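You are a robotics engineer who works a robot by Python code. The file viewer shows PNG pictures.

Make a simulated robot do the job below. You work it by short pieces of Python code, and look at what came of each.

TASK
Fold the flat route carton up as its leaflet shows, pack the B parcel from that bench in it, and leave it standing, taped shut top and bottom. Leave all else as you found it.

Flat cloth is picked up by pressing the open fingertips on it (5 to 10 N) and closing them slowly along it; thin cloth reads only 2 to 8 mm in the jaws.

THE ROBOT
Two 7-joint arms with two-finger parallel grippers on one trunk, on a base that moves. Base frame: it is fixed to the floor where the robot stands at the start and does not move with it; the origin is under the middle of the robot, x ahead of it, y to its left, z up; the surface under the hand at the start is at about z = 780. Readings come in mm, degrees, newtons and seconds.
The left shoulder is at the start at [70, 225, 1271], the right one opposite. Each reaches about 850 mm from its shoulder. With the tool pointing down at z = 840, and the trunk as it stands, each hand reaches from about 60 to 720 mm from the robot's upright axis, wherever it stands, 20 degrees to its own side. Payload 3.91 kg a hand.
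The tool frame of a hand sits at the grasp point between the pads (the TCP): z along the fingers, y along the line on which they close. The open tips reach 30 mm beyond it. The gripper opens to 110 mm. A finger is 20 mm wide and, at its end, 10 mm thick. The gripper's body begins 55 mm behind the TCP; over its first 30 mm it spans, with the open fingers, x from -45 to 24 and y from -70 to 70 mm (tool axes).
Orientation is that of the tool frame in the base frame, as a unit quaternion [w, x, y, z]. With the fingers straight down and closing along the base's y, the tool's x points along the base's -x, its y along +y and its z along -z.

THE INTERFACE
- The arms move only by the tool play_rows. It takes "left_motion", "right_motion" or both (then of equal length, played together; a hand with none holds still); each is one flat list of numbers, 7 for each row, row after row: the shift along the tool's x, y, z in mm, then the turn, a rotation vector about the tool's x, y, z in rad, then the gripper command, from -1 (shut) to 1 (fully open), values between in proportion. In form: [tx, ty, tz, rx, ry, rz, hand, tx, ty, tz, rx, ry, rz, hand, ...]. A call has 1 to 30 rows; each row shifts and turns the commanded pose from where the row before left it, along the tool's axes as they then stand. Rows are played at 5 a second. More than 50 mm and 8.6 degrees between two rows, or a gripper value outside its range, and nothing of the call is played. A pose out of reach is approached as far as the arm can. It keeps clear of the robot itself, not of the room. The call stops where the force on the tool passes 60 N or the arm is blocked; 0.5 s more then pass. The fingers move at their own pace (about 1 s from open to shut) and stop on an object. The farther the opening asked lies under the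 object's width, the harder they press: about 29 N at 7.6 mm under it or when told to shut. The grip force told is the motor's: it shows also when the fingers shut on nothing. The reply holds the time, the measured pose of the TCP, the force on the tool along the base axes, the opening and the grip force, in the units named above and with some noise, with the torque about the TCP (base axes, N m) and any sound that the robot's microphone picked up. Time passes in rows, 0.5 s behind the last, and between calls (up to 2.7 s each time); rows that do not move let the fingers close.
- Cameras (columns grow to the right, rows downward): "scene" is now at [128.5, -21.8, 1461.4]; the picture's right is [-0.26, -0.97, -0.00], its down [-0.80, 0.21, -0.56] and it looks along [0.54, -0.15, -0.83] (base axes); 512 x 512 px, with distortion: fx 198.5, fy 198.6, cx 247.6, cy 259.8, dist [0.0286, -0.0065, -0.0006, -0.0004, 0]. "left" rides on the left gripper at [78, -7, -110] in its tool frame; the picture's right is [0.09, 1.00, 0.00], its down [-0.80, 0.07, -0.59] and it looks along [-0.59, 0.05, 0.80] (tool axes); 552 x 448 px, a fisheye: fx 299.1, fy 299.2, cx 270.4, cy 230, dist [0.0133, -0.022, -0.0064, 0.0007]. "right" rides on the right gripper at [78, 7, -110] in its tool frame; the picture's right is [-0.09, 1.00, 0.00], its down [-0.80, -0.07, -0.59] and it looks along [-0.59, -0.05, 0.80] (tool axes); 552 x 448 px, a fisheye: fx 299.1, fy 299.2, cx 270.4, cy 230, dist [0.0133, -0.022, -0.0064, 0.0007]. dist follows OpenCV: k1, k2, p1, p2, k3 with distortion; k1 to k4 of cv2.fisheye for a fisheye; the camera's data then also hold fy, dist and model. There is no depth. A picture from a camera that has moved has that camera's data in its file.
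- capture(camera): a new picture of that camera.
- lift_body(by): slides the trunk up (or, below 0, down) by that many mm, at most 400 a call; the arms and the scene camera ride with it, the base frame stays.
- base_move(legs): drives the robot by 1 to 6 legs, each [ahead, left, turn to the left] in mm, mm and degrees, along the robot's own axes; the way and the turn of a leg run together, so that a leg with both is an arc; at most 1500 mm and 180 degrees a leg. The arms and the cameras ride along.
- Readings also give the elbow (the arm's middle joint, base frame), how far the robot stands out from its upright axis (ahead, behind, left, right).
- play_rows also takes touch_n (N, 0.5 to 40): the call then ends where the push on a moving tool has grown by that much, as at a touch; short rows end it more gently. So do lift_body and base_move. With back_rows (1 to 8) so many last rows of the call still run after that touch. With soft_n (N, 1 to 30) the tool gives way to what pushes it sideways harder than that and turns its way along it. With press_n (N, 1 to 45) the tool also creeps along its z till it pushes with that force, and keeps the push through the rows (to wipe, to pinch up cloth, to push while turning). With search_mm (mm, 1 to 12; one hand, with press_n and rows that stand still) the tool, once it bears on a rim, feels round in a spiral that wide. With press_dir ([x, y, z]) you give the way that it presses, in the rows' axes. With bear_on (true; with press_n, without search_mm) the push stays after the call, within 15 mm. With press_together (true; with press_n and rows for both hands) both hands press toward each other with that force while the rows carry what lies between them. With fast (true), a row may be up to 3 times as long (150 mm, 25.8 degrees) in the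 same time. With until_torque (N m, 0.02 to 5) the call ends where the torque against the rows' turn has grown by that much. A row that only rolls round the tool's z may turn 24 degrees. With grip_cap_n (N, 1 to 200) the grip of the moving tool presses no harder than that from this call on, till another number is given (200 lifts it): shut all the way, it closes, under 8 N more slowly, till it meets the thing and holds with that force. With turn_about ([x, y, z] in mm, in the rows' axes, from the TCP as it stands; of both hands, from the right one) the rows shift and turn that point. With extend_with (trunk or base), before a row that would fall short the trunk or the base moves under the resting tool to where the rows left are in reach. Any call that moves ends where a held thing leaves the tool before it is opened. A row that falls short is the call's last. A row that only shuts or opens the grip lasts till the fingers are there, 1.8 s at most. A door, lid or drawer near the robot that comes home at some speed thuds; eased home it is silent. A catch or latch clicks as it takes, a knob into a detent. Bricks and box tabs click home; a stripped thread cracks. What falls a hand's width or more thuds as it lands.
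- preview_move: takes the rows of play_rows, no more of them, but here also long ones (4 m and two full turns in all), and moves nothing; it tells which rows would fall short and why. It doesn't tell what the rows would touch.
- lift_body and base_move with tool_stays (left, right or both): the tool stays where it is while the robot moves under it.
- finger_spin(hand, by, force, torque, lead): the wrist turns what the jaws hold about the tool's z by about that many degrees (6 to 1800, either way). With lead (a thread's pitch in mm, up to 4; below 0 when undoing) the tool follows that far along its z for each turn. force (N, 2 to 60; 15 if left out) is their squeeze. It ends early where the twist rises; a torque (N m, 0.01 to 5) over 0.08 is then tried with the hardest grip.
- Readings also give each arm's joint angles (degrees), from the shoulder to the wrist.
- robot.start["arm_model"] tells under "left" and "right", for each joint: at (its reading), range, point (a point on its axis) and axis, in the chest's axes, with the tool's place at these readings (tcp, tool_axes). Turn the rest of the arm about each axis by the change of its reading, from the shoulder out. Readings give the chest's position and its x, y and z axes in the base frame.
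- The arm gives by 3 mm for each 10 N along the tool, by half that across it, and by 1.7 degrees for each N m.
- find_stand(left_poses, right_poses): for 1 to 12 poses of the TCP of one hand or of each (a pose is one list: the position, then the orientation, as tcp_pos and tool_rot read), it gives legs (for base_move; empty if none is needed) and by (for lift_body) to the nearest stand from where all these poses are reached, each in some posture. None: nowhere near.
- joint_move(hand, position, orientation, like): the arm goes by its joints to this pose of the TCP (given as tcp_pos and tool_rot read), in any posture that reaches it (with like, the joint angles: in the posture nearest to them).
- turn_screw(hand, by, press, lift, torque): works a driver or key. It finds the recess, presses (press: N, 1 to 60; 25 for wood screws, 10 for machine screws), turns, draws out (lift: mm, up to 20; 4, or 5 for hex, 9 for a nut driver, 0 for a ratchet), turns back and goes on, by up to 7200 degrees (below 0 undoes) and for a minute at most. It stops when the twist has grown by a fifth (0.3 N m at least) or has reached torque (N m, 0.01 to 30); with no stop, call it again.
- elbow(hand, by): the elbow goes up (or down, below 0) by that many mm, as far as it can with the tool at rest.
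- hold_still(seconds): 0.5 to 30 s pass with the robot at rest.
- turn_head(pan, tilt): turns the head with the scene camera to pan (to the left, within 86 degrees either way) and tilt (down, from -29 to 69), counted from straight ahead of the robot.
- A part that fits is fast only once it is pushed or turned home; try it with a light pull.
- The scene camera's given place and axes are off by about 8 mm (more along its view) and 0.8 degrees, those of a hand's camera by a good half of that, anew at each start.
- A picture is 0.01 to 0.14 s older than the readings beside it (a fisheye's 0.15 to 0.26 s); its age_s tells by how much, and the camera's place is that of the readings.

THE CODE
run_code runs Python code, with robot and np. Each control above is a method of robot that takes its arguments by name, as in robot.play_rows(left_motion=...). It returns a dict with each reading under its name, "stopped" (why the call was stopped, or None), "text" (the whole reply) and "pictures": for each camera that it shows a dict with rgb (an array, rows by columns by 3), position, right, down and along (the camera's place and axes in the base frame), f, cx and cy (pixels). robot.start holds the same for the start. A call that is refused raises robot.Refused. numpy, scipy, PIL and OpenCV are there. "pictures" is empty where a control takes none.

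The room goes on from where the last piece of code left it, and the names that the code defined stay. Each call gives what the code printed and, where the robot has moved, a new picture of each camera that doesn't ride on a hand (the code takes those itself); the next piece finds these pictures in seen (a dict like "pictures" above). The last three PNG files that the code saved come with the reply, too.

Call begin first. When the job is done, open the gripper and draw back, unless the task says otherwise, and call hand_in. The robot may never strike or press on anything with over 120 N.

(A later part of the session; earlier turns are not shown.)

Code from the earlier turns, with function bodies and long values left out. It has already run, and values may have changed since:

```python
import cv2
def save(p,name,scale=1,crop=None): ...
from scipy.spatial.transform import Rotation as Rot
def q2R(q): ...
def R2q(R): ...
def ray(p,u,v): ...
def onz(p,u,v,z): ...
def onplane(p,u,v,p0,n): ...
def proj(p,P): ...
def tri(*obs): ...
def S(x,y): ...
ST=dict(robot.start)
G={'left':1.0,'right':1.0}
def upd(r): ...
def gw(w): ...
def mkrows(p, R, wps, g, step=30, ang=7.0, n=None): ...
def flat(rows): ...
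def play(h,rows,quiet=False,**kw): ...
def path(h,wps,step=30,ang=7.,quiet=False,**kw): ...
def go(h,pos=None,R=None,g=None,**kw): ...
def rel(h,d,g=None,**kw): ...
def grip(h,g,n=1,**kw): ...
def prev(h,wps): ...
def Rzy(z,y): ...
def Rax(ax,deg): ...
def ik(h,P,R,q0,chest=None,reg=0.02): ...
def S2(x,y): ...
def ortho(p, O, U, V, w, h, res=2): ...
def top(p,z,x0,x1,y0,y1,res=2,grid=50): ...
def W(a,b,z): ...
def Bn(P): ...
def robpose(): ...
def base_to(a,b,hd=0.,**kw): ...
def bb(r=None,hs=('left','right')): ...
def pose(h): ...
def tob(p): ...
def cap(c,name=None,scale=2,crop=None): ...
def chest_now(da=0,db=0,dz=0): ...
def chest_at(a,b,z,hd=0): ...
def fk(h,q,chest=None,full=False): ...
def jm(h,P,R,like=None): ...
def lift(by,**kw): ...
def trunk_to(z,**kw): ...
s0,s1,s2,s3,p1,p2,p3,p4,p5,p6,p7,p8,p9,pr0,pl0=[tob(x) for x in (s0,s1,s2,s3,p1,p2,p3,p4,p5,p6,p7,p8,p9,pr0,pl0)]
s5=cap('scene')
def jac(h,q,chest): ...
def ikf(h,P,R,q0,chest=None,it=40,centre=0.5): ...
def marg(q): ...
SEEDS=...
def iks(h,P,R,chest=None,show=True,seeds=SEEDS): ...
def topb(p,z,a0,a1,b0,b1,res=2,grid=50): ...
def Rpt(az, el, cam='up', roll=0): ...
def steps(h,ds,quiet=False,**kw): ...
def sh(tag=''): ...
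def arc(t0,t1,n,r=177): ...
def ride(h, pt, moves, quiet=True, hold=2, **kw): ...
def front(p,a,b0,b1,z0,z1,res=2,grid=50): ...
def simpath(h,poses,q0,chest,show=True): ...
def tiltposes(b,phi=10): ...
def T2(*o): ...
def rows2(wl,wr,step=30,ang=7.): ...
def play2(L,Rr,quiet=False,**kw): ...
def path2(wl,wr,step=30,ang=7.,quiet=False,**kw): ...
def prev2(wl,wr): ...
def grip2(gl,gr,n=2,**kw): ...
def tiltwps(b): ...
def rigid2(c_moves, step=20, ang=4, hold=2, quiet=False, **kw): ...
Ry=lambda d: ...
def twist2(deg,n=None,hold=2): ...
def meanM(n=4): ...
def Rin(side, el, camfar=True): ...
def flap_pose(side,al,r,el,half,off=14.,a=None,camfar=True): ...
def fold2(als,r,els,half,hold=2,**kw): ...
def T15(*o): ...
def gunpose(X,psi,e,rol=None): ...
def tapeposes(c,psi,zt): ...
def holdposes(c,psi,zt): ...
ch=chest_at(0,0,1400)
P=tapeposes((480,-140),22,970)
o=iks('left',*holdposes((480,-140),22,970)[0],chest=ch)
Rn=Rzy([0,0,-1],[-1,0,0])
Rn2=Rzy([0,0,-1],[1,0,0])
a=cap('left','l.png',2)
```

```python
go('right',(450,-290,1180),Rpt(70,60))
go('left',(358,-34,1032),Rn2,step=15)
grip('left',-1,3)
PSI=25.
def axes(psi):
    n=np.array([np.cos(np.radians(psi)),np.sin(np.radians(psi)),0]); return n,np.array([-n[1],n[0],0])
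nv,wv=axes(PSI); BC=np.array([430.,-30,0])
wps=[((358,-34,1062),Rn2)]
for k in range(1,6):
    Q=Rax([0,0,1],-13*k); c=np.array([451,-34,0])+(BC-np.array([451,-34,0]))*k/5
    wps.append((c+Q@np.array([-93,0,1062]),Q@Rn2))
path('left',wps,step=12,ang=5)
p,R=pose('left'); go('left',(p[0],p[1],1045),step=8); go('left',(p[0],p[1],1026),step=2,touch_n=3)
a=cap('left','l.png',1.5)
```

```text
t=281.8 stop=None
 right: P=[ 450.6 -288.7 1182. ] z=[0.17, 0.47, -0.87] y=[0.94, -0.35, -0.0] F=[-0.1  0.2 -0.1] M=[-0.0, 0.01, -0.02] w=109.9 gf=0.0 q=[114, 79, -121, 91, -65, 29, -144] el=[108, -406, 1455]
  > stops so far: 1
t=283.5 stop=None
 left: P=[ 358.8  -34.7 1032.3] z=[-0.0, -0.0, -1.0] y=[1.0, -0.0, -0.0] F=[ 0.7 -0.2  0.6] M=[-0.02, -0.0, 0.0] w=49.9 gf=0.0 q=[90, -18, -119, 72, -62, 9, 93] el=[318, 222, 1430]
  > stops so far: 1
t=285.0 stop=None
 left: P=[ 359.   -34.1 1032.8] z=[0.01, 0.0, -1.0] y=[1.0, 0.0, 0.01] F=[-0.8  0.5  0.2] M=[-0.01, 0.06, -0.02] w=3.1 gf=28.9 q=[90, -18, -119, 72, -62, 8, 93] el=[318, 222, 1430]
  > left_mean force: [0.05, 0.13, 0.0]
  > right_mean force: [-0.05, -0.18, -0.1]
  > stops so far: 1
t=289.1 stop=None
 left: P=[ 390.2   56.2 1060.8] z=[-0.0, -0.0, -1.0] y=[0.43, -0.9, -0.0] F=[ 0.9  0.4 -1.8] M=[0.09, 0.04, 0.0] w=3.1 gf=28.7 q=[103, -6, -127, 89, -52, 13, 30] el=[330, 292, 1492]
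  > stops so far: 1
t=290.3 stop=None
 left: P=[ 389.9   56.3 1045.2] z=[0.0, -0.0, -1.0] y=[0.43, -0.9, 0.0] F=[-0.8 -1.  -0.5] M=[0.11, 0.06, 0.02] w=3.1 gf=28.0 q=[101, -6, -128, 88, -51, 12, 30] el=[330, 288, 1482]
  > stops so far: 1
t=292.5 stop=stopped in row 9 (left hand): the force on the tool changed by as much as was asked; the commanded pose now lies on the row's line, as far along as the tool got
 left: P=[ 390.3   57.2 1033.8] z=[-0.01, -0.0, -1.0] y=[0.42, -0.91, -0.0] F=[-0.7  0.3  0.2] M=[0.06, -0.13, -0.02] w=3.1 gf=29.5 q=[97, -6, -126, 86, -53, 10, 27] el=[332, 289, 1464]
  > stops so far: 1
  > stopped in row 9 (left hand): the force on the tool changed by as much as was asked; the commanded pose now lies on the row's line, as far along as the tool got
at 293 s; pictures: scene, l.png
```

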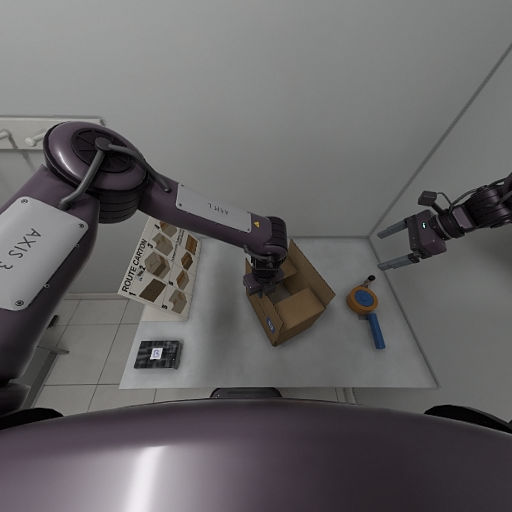

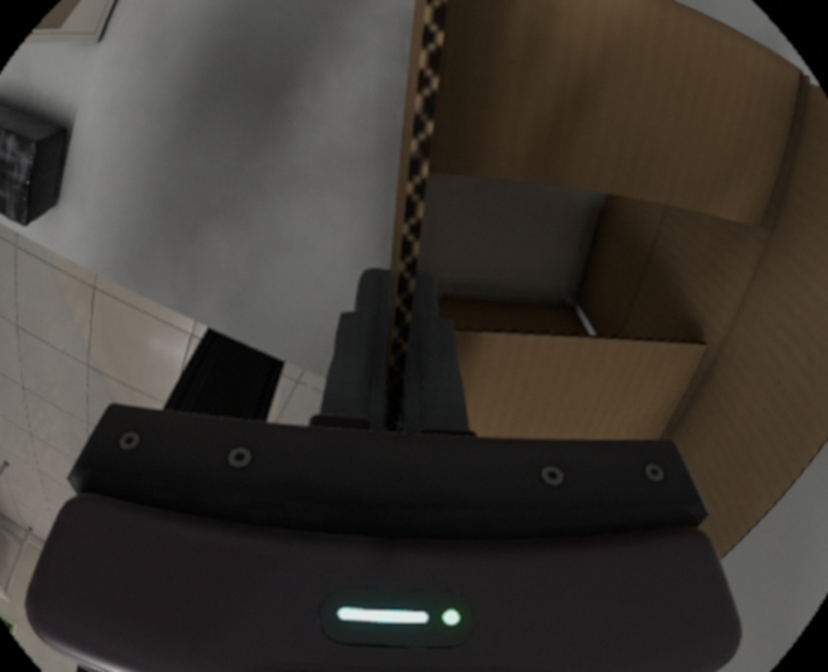

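```python
grip('left',gw(50),2,quiet=True); rel('left',(0,0,85),quiet=True)
def BP(s,w,z,c=None,psi=None):
    n,w_=axes(PSI if psi is None else psi); c=BC if c is None else c
    return np.array([c[0],c[1],0])+n*s+w_*w+[0,0,z]
def overlay(p,segs,scale=2,col=(0,255,0),im=None):
    if im is None: im=cv2.resize(p['rgb'],None,fx=scale,fy=scale,interpolation=cv2.INTER_CUBIC)
    for A,B in segs:
        uv=(proj(p,np.linspace(A,B,25))+0.5)*scale-0.5
        for u,v in uv:
            if np.isfinite(u) and 0<=u<im.shape[1] and 0<=v<im.shape[0]: cv2.circle(im,(int(round(u)),int(round(v))),1,col,-1)
    return im
def rect(z,hl=128,hw=91):
    C=[BP(s,w,z) for s,w in((hl,hw),(hl,-hw),(-hl,-hw),(-hl,hw))]; return [(C[i-1],C[i]) for i in range(4)]
def major_pose(side,al,r,el,zt,s=0,off=13.,hw=90.):
    t=np.radians(al); w=side*(hw-r*np.sin(t)+off*np.cos(t)); z=zt+r*np.cos(t)+off*np.sin(t)
    R=Rpt(PSI-side*90,el); return BP(s,w,z)-R[:,2]*22,R
ZT=970.
pl_,Rl_=major_pose(1,-25,72,45,ZT); pr_,Rr_=major_pose(-1,-25,72,45,ZT)
wl=[(pl_+[0,0,90],Rl_,gw(80)),(pl_+[0,0,40],Rl_)]; wr=[(pr_+[0,0,110],Rr_,gw(80)),(pr_+[0,0,40],Rr_)]
prev2(wl+[major_pose(1,al,60,45,ZT) for al in(0,45,90)],wr+[major_pose(-1,al,60,45,ZT) for al in(0,45,90)])
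o=iks('right',pr_,Rr_); o=iks('right',pr_,Rr_@Rax([0,0,1],180)); o=iks('left',pl_,Rl_)
```

```text
every row is in reach
  m 11 [  80   28 -125   36  -71   69  161] elbow [ 305 -245 1378]
  m 4 [  90   35 -143   56  -25   71 -158] elbow [ 291 -280 1424]
  m 17 [  84   33 -130   46  -55   69   -3] elbow [ 297 -267 1398]
  m 30 [  43   48  -80  114  -27  -23 -123] elbow [ 188  541 1282]
  m 29 [  66   46 -108  115  -15  -20 -112] elbow [ 238  536 1344]
  m 29 [   7   32  -36  113  -49  -33 -143] elbow [  85  480 1181]
at 295 s; pictures: scene
```

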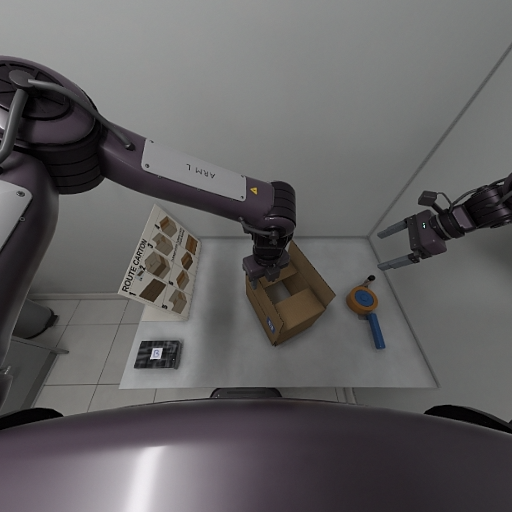

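```python
F180=Rax([0,0,1],180)
def major_pose(side,al,r,el,zt,s=0,off=13.,hw=90.):
    t=np.radians(al); w=side*(hw-r*np.sin(t)+off*np.cos(t)); z=zt+r*np.cos(t)+off*np.sin(t)
    R=Rpt(PSI-side*90,el)
    if side<0: R=R@F180
    return BP(s,w,z)-R[:,2]*22,R
pr_,Rr_=major_pose(-1,-25,72,45,ZT)
print(Rot.from_matrix(pose('right')[1].T@Rr_).as_rotvec()*57.3)
prev('right',[((470,-260,1170),Rpt(90,55,roll=-90)),(pr_+[0,0,60],Rr_)])
prev('right',[((470,-260,1170),Rpt(90,55,roll=90)),(pr_+[0,0,60],Rr_)])
```

```text
[ 18.4 -35.4 138.8]
right hand would fall short: row 1, 2 (row 1: joint 3, 7 at its end (1 is at the shoulder); short by 24.0 mm and 72.0 degrees; another posture of the arm reaches the last pose; with extend_with the robot looks for a place from which the rows are in reach)
every row is in reach
at 295 s; pictures: scene
```

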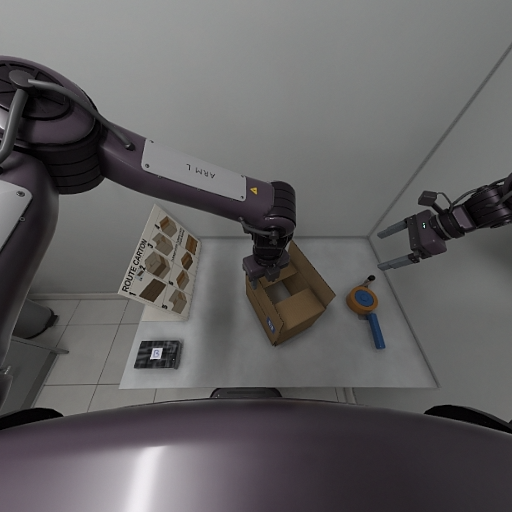

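```python
path('left',[(pl_+[0,0,90],Rl_,gw(80)),(pl_+[0,0,20],Rl_)])
path('right',[((470,-260,1170),Rpt(90,55,roll=90),gw(80)),(pr_+[0,0,60],Rr_),(pr_+[0,0,20],Rr_)])
a=cap('left');b=cap('right');s=cap('scene')
segs=rect(970)+rect(780)
save(overlay(a,segs),'l.png');save(overlay(b,segs),'r.png');save(overlay(s,segs,4)[850:1450,850:1450],'s.png')
```

```text
t=298.9 stop=None
 left: P=[ 369.3  103.5 1064. ] z=[0.3, -0.64, -0.7] y=[-0.9, -0.43, 0.0] F=[-0.7 -0.2 -0.8] M=[-0.03, 0.01, 0.02] w=80.4 gf=0.1 q=[83, 42, -125, 118, -7, -20, -102] el=[267, 521, 1402]
  > stops so far: 1
t=305.0 stop=None
 right: P=[ 491.5 -164.  1065.1] z=[-0.29, 0.64, -0.71] y=[-0.91, -0.42, -0.0] F=[-0.9 -0.4  0.4] M=[-0.0, 0.01, 0.01] w=80.0 gf=0.0 q=[84, 34, -124, 45, -68, 66, -13] el=[294, -268, 1404]
  > stops so far: 1
at 305 s; pictures: scene, l.png, r.png, s.png
```

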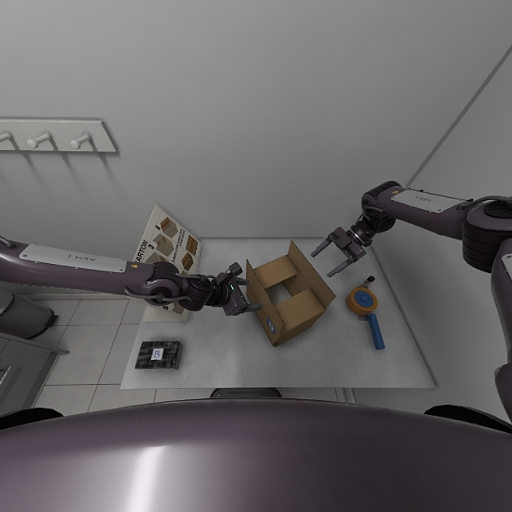

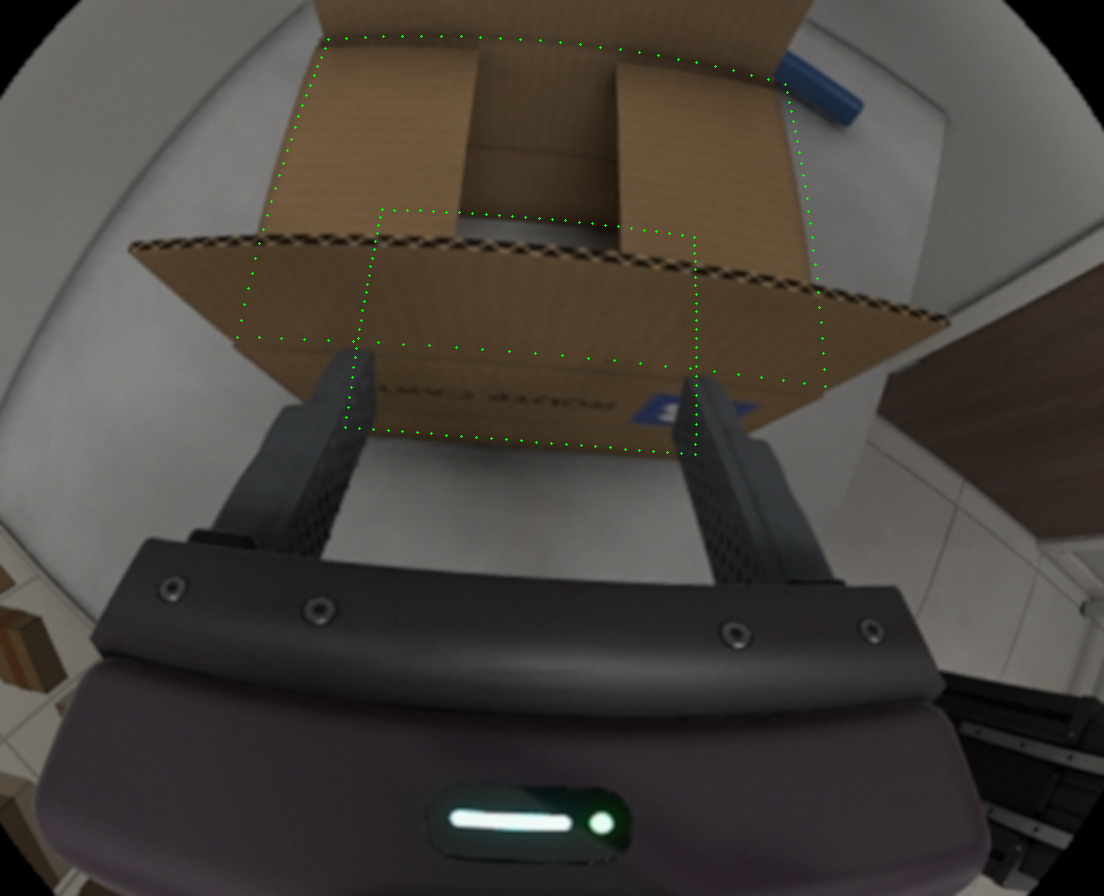

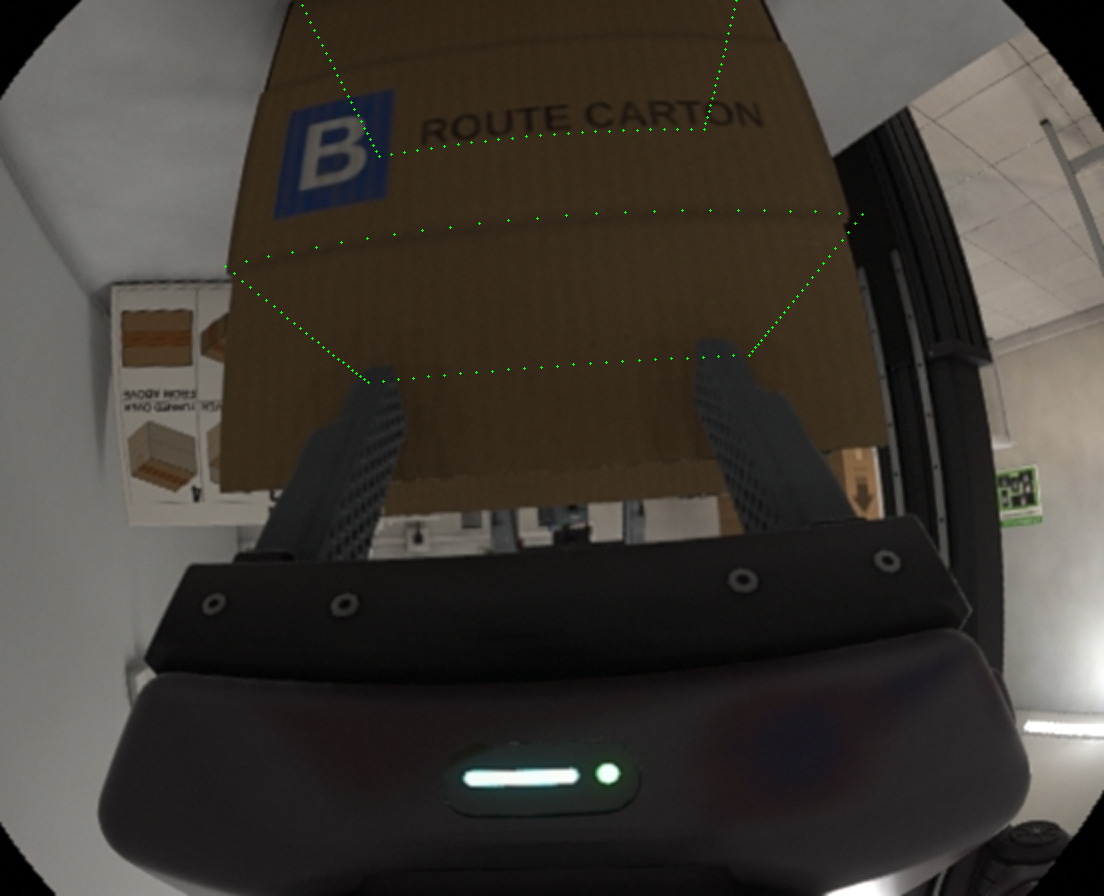

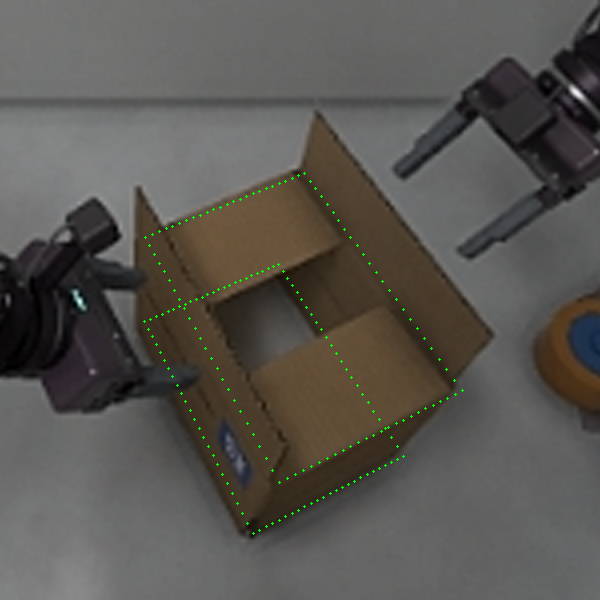

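```python
BC=BC+nv*2+wv*2.5
def majors(als,rs,el=45,hold=2,**kw):
    wl=[major_pose(1,al,r,el,ZT) for al,r in zip(als,rs)]; wr=[major_pose(-1,al,r,el,ZT) for al,r in zip(als,rs)]
    L,Rr=rows2(wl,wr,step=12)
    return play2(L+[[0,0,0,0,0,0,G['left']]]*hold,Rr+[[0,0,0,0,0,0,G['right']]]*hold,True,**kw)
def shb(tag=''):
    n,w=axes(PSI); M=np.stack([n,w,[0,0,1.]]); c=np.array([BC[0],BC[1],0]); t=tag
    for h in('left','right'): t+=f" {h[0].upper()} {M@(pose(h)[0]-c)} F{M@Bn(ST[h+'_force'])} M{np.round(M@Bn(ST[h+'_moment']),2).tolist()} w{ST[h+'_grip_width']} |"
    print(t,(ST['stopped'] or '')[:70], [l for l in ST['text'].split('\n') if l.split(':')[0] not in robot.start and 'mean force' not in l and 'joints allow' not in l and 'stops so far' not in l and not l.startswith('stopped')])
majors([-20,-10,-3,4,11,18,25],[76,74,73,71,69,67,65]); shb('25')
majors([32,39,46,53],[63,62,61,60]); shb('53')
a=cap('left');b=cap('right');s=cap('scene');segs=rect(970)+rect(780)
save(overlay(a,segs,1.5),'l.png');save(overlay(b,segs,1.5),'r.png');save(overlay(s,segs,4)[850:1450,850:1450],'s.png')
```

```text
25 L [  -0.8   89.8 1053.2] F[0.3 5.5 2.6] M[0.01, -0.03, 0.03] w80.3 | R [  -0.6  -93.6 1051.5] F[ 0.9 -5.8  3.1] M[0.01, 0.02, -0.07] w80.0 |  []
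53 L [  -1.    65.2 1032.1] F[-0.6  4.4  6. ] M[0.09, -0.08, 0.02] w80.3 | R [   1.1  -65.  1033.9] F[-0.8 -5.5  4.7] M[-0.13, 0.03, -0.01] w80.0 |  []
at 309 s; pictures: scene, l.png, r.png, s.png
```

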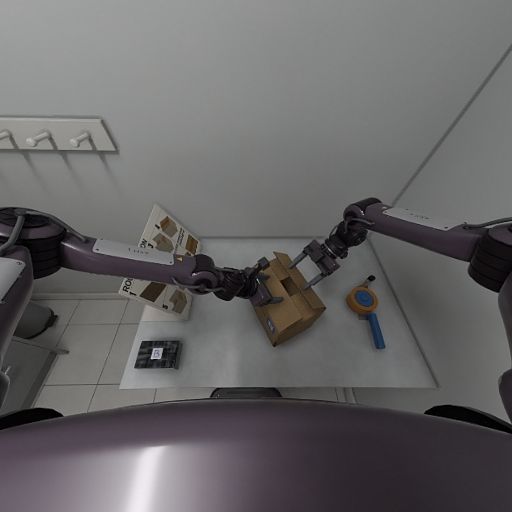

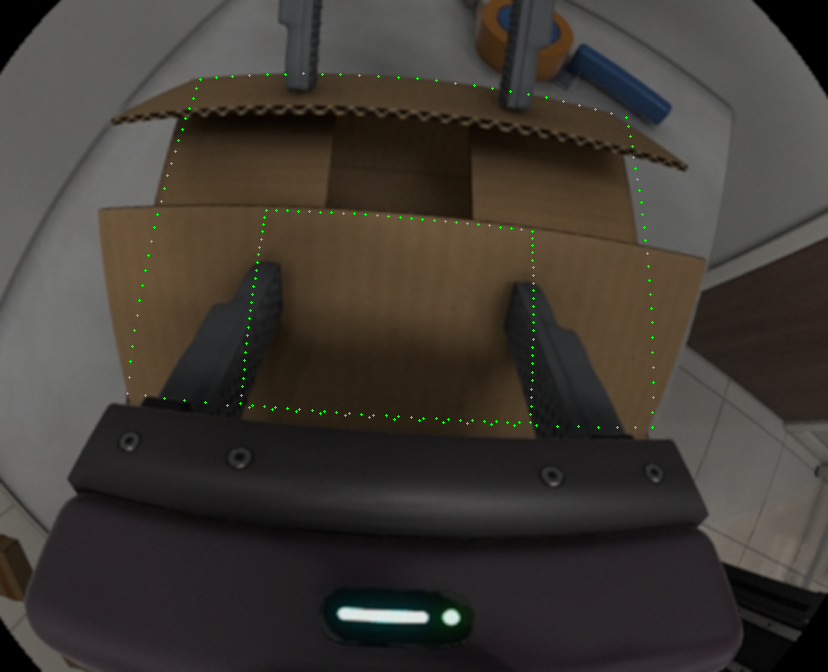

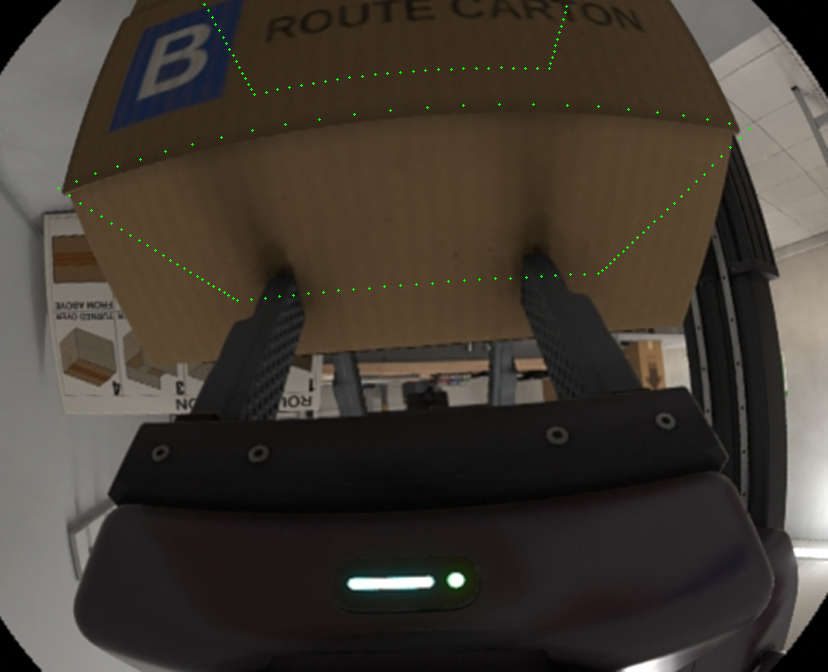

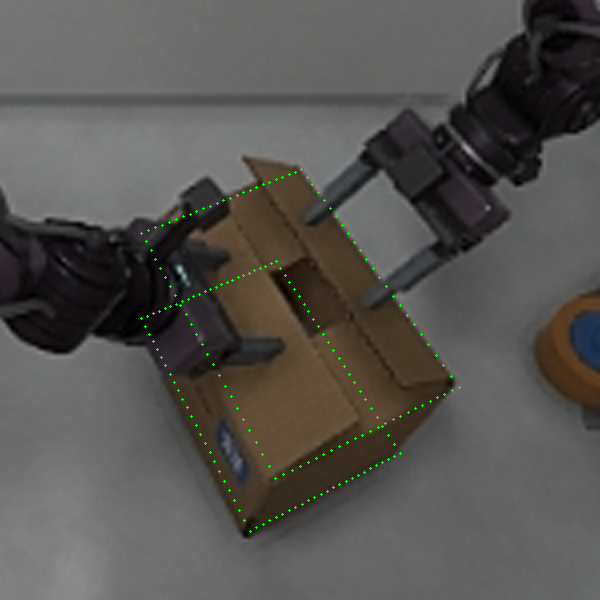

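```python
majors([60,67,74,80],[60]*4); shb('80')
majors([84,88],[60]*4); shb('88')
def steps2(dl,dr,n=1,hold=2,**kw):
    L=[list(pose('left')[1].T@np.array(dl,float)/n)+[0,0,0,G['left']]]*n+[[0,0,0,0,0,0,G['left']]]*hold
    Rr=[list(pose('right')[1].T@np.array(dr,float)/n)+[0,0,0,G['right']]]*n+[[0,0,0,0,0,0,G['right']]]*hold
    return play2(L,Rr,True,**kw)
for i in range(3):
    steps2((0,0,-2),(0,0,-2)); shb('dn')
    if max(ST['left_force'][2],ST['right_force'][2])>11: break
a=cap('left');b=cap('right');s=cap('scene');segs=rect(972)
save(overlay(a,segs,1.5),'l.png');save(overlay(b,segs,1.5),'r.png');save(overlay(s,segs,4)[850:1450,850:1450],'s.png')
```

```text
80 L [   0.6   48.6 1009.2] F[0.8 4.3 4.8] M[0.07, 0.02, 0.02] w80.3 | R [  -1.2  -46.1 1008.8] F[ 0.9 -4.7  4.8] M[-0.05, 0.09, 0.04] w80.0 |  []
88 L [   0.6   45.2 1001.4] F[ 0.6 -0.7  7.5] M[-0.1, -0.03, -0.04] w80.2 | R [   0.2  -44.4 1002.2] F[-0.1  0.1  8.2] M[0.08, 0.05, -0.01] w80.0 |  []
dn L [  -0.    44.9 1001.2] F[-0.  -0.1  9.8] M[-0.14, 0.01, 0.03] w80.2 | R [   0.1  -44.6 1001.9] F[ 0.2  0.4 12.9] M[0.16, 0.14, 0.01] w80.0 |  []
at 312 s; pictures: scene, l.png, r.png, s.png
```

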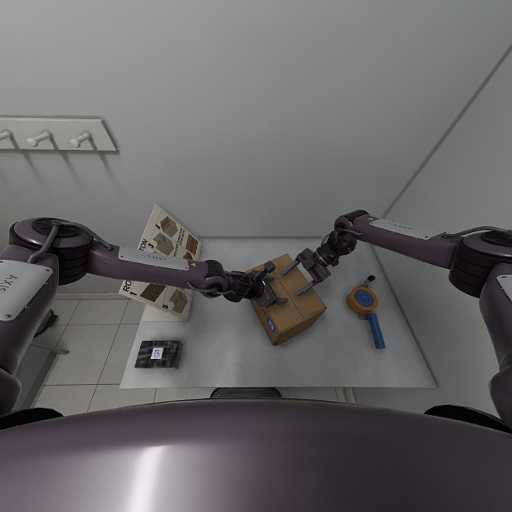

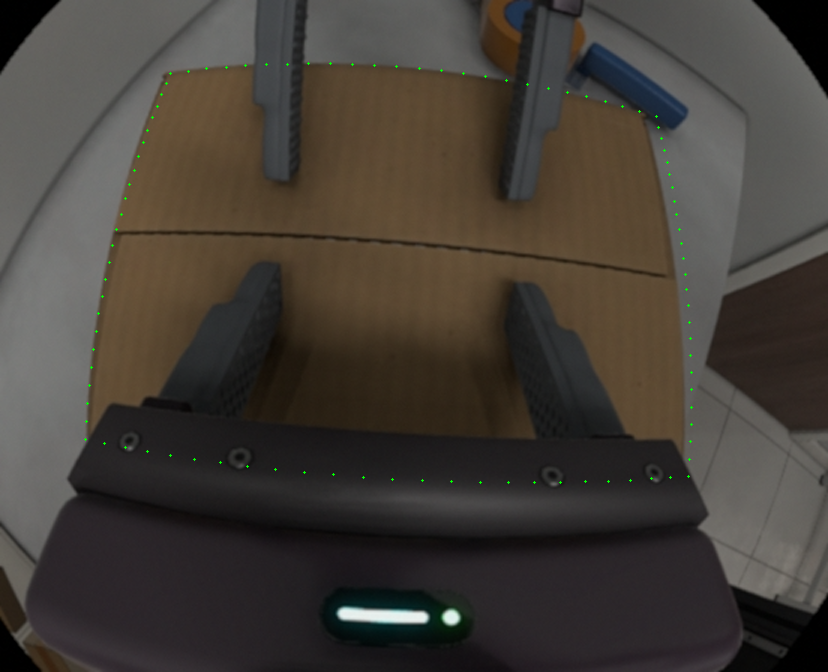

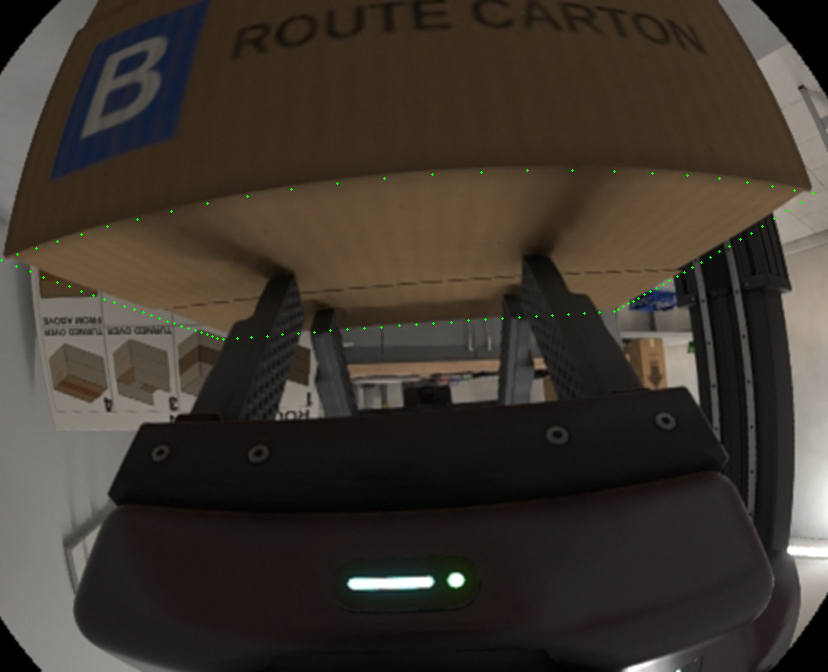

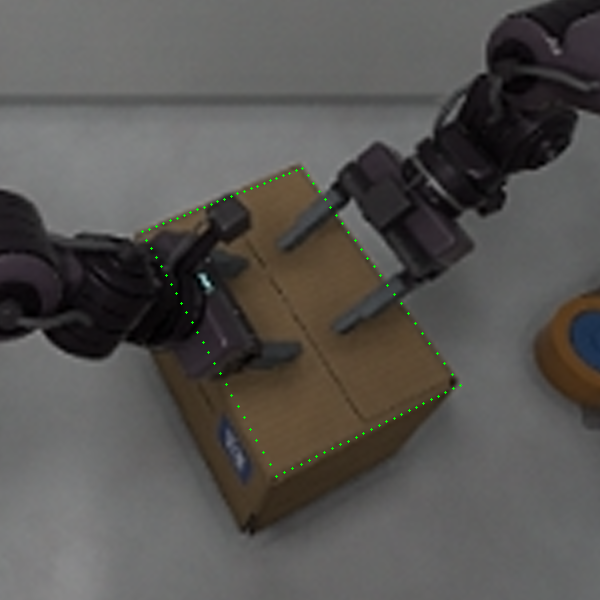

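```python
def toB(P):
    n,w=axes(PSI); d=np.array(P)-[BC[0],BC[1],0]; return np.array([d@n,d@w,d[2]])
for uv in [(117,232),(668,276),(163,74),(646,114),(90,405),(684,440)]: print(toB(onz(a,uv[0]/1.5,uv[1]/1.5,973)))
for uv in [(5,256),(812,189)]: print(toB(onz(b,uv[0]/1.5,uv[1]/1.5,971)))
ZT=973.
majors([80,70,60,50,40,30],[60,60,60,62,64,66]); shb('rel')
a=cap('left');b=cap('right');s=cap('scene');segs=rect(972)
save(overlay(a,segs,1.5),'l.png');save(overlay(b,segs,1.5),'r.png');save(overlay(s,segs,4)[850:1450,850:1450],'s.png')
```

```text
[126.3   1.9 973. ]
[-117.     3.2  973. ]
[131.6 -89.7 973. ]
[-120.8  -89.1  973. ]
[125.4  76.4 973. ]
[-123.6   75.3  973. ]
[125.7 -90.7 971. ]
[-127.3  -91.8  971. ]
rel L [  -0.3   84.6 1047.7] F[0.4 0.2 0.6] M[0.01, 0.02, 0.02] w80.3 | R [   0.5  -82.5 1046.7] F[-0.6 -0.8 -0.2] M[0.0, 0.01, 0.01] w80.0 |  []
at 314 s; pictures: scene, l.png, r.png, s.png
```

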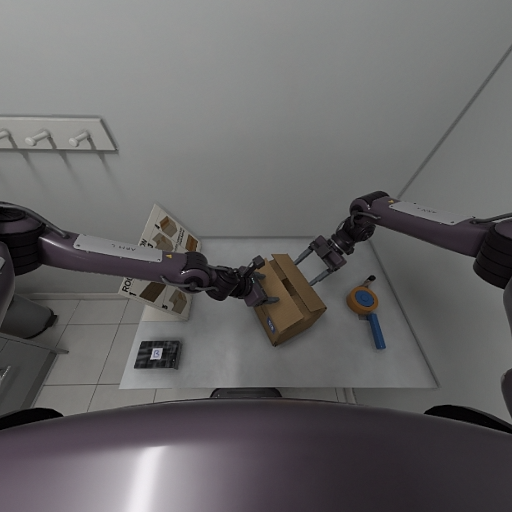

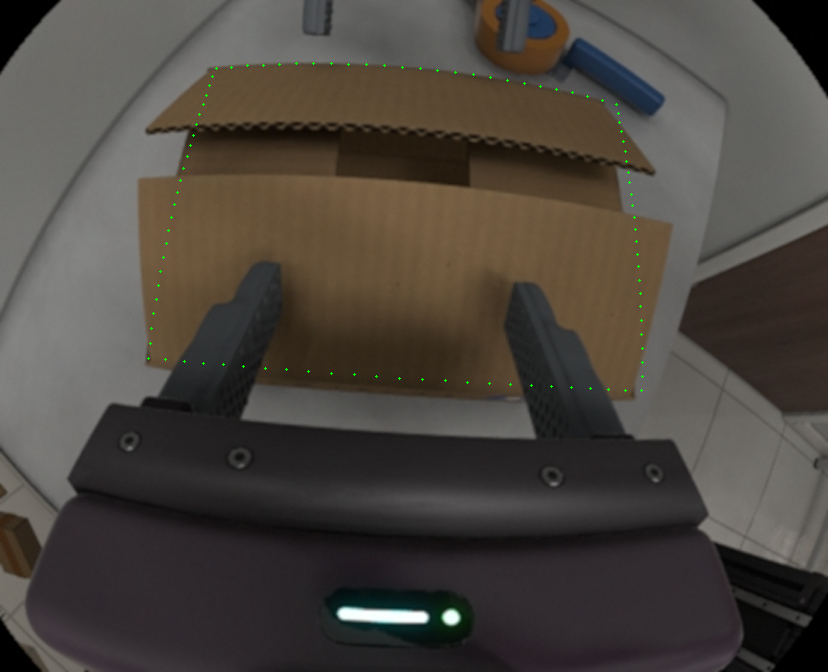

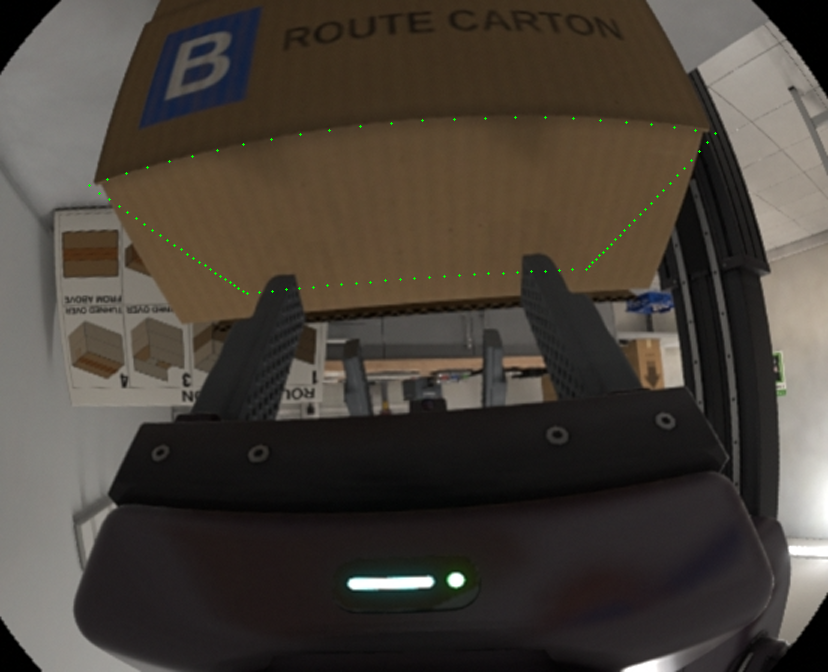

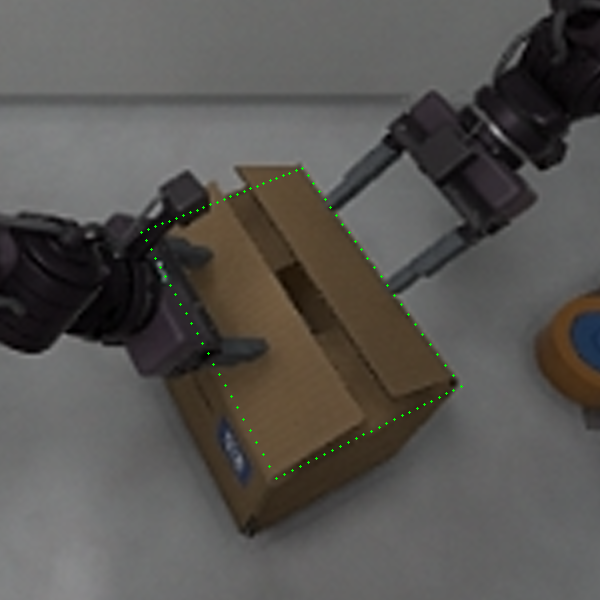

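```python
Rgun=Rpt(-4.9,52); GT=np.array([362,-406.4,812.])
rel('left',wv*40+[0,0,60],quiet=True)
wp=[((500,-250,1120),None),((450,-330,1100),Rax([0,0,1],-60)@Rzy([0,0,-1],Rr_[:,1])),((380,-380,1020),Rpt(10,70)),(GT+[-30,0,90],Rgun)]
for w_ in wp[1:]: print(w_[1][:,0])
prev('right',wp+[(GT,Rgun)])
o=iks('right',GT,Rgun)
```

```text
[-0.6 -0.8  0. ]
[0.9 0.2 0.3]
[ 0.8 -0.1  0.6]
right hand would fall short: row 1 (row 1: joint 3 at its end (1 is at the shoulder); short by 18.0 mm and 0.0 degrees; another posture of the arm reaches the last pose; with extend_with the robot looks for a place from which the rows are in reach)
  m 59 [  -3   56  -45   61    2    1 -109] elbow [  43 -355 1257]
  m 59 [   3   59  -58   61    7    1 -102] elbow [  59 -362 1268]
  m 58 [ 17  61 -83  60  15  -1 -89] elbow [  89 -368 1283]
  m 46 [  28   61 -101   60   20   -3  -80] elbow [ 111 -367 1291]
  m 34 [ -14   41   -7   60  -16   -1 -138] elbow [   4 -310 1212]
at 315 s; pictures: scene
```

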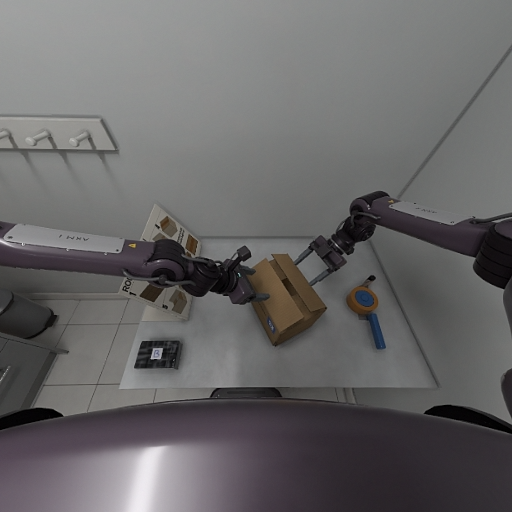

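```python
wp=[((480,-190,1110),Rpt(115,65)@F180),((440,-300,1080),Rpt(-40,90)),((380,-380,1000),Rpt(-5,70)),(GT+[-20,0,90],Rgun)]
r=prev('right',wp+[(GT,Rgun)])
if 'every row' in r['text']:
    path('right',wp)
    b=cap('right','r.png',2)
```

```text
every row is in reach
t=320.6 stop=None
 right: P=[ 345.  -407.4  901.7] z=[0.61, -0.05, -0.79] y=[-0.08, -1.0, 0.0] F=[-0.2 -0.   0.7] M=[0.0, -0.02, -0.01] w=80.0 gf=0.1 q=[54, 80, -125, 86, 19, -9, -82] el=[81, -408, 1383]
  > stops so far: 1
at 321 s; pictures: scene, r.png
```

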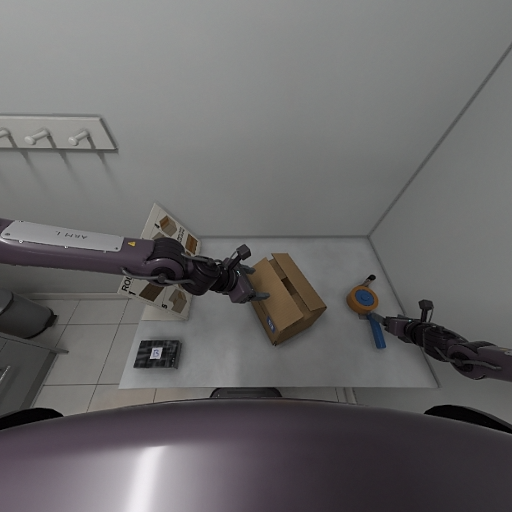

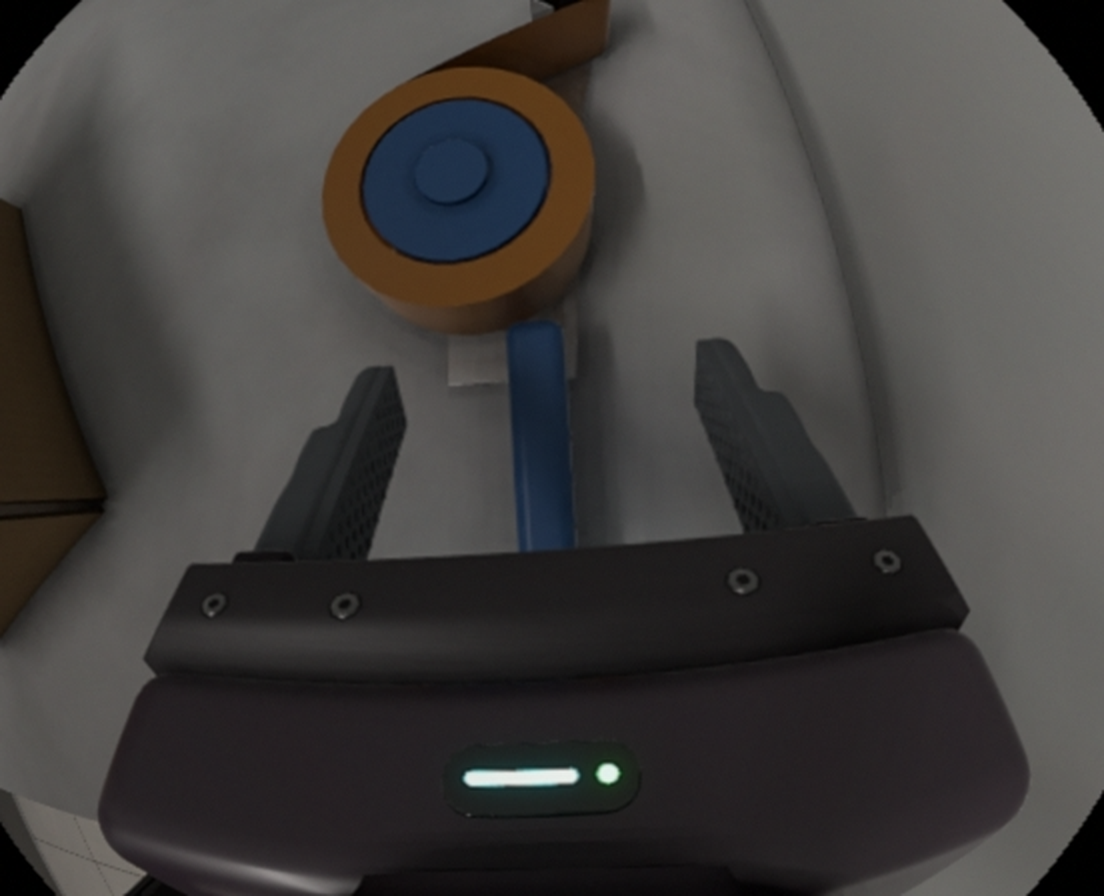

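```python
g1=b
print('hub',end=' ');T2((g1,451,171),(p8,478,61),(p2,564,197))
print('handle front top',end=' ');T2((g1,535,324),(p8,542,222),(p4,521,131),(p9,888,409))
print('butt top',end=' ');T2((p8,517,494),(tob(s5),*(np.array([386.3,346.3])*2)))
save(np.hstack([top(g1,820,300,520,-480,-320,4,20),top(p8,820,300,520,-480,-320,4,20)]),'a.png')
```

```text
hub [ 455.4 -387.2  834.8] [0.6, 2.0, 2.5]
handle front top [ 394.1 -407.   811.7] [2.7, 2.5, 2.2, 3.2]
butt top [ 261.7 -396.4  811.2] [1.2, 1.2]
at 321 s; pictures: a.png
```

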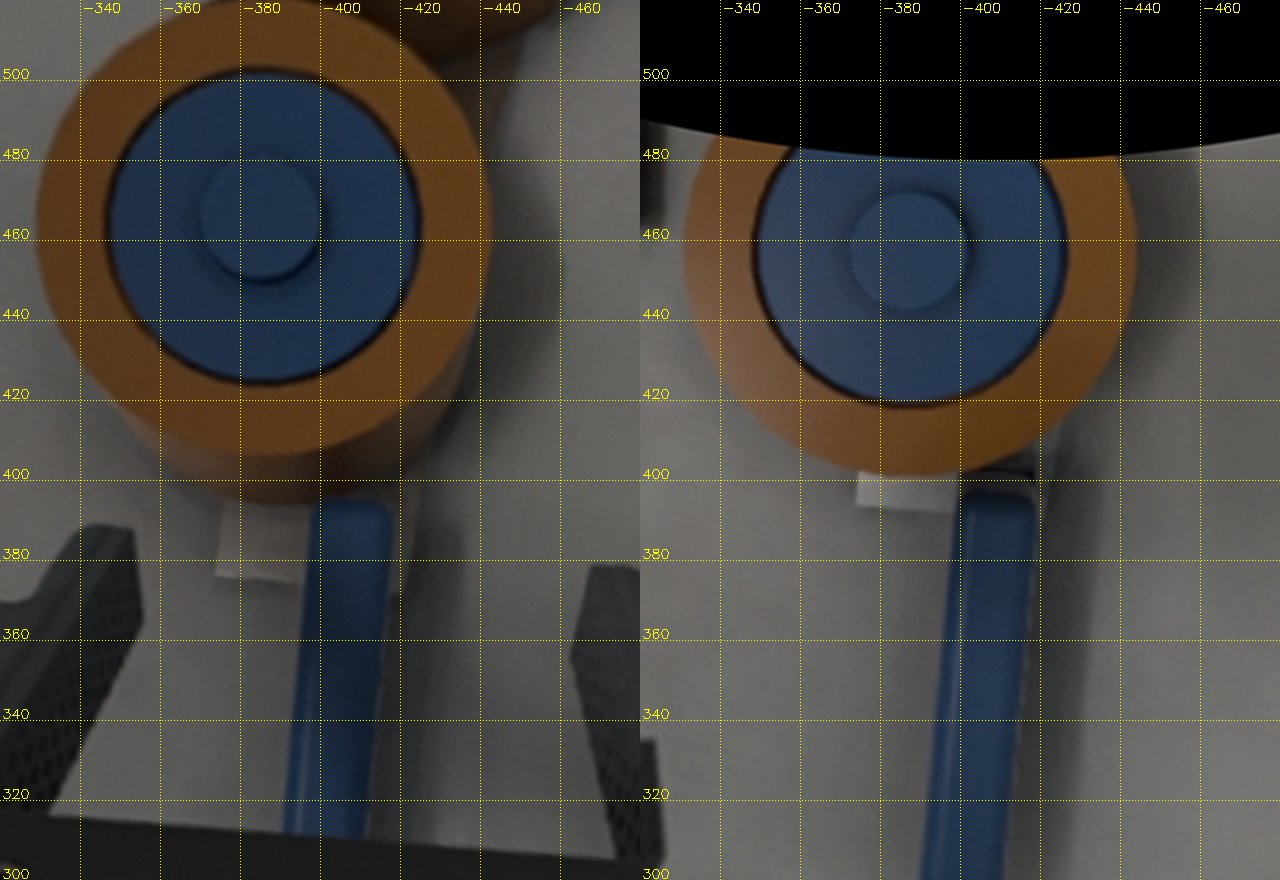

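```python
Rgun=Rpt(-5,52); GT=np.array([362,-405.3,812.5])
go('right',GT+[-10,1,35],Rgun,g=gw(50),step=15)
go('right',GT,Rgun,step=3,touch_n=4)
grip('right',-1,3)
gun_grip=pose('right'); g2=cap('right','r.png',1.5)
rel('right',(0,0,25),step=4)
r=upd(robot.hold_still(seconds=1)); bb(r,('right',))
g3=cap('right','r2.png',1.5)
```

```text
t=321.7 stop=None
 right: P=[ 350.6 -405.8  847.7] z=[0.62, -0.06, -0.78] y=[-0.09, -1.0, 0.0] F=[-0.2  0.4 -0.5] M=[-0.01, -0.0, -0.04] w=49.8 gf=0.1 q=[46, 68, -125, 72, 24, -9, -75] el=[119, -388, 1336]
  > stops so far: 1
t=324.7 stop=None
 right: P=[ 361.2 -405.6  811. ] z=[0.61, -0.05, -0.79] y=[-0.09, -1.0, -0.0] F=[ 0.1  0.6 -0.1] M=[-0.01, -0.02, 0.04] w=49.8 gf=0.1 q=[41, 60, -123, 61, 25, -8, -70] el=[137, -366, 1301]
  > stops so far: 1
t=326.1 stop=None
 right: P=[ 361.  -405.6  811.2] z=[0.61, -0.06, -0.79] y=[-0.09, -1.0, 0.0] F=[-0.3 -0.6  0.7] M=[-0.11, -0.05, -0.06] w=22.1 gf=29.4 q=[40, 60, -123, 61, 25, -8, -70] el=[135, -366, 1300]
  > left_mean force: [0.06, -0.01, -0.05]
  > right_mean force: [0.22, -0.42, 0.42]
  > stops so far: 1
t=327.9 stop=None
 right: P=[ 363.2 -406.   837. ] z=[0.61, -0.05, -0.79] y=[-0.09, -1.0, -0.0] F=[ 0.1  1.6 -4.9] M=[-0.06, 0.3, 0.0] w=22.1 gf=29.0 q=[44, 65, -123, 69, 23, -8, -74] el=[125, -382, 1324]
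  > stops so far: 1
t=328.9 stop=None
 right: P=[ 363.2 -406.1  836.9] z=[0.61, -0.05, -0.79] y=[-0.09, -1.0, -0.0] F=[ 1.1  0.7 -4.1] M=[-0.09, 0.33, 0.02] w=22.1 gf=28.9 q=[44, 65, -123, 69, 23, -8, -74] el=[125, -382, 1324]
  > left_mean force: [-0.34, 0.08, 0.03]
  > right_mean force: [0.03, -0.02, -4.2]
  > stops so far: 1
at 329 s; pictures: scene, r.png, r2.png
```

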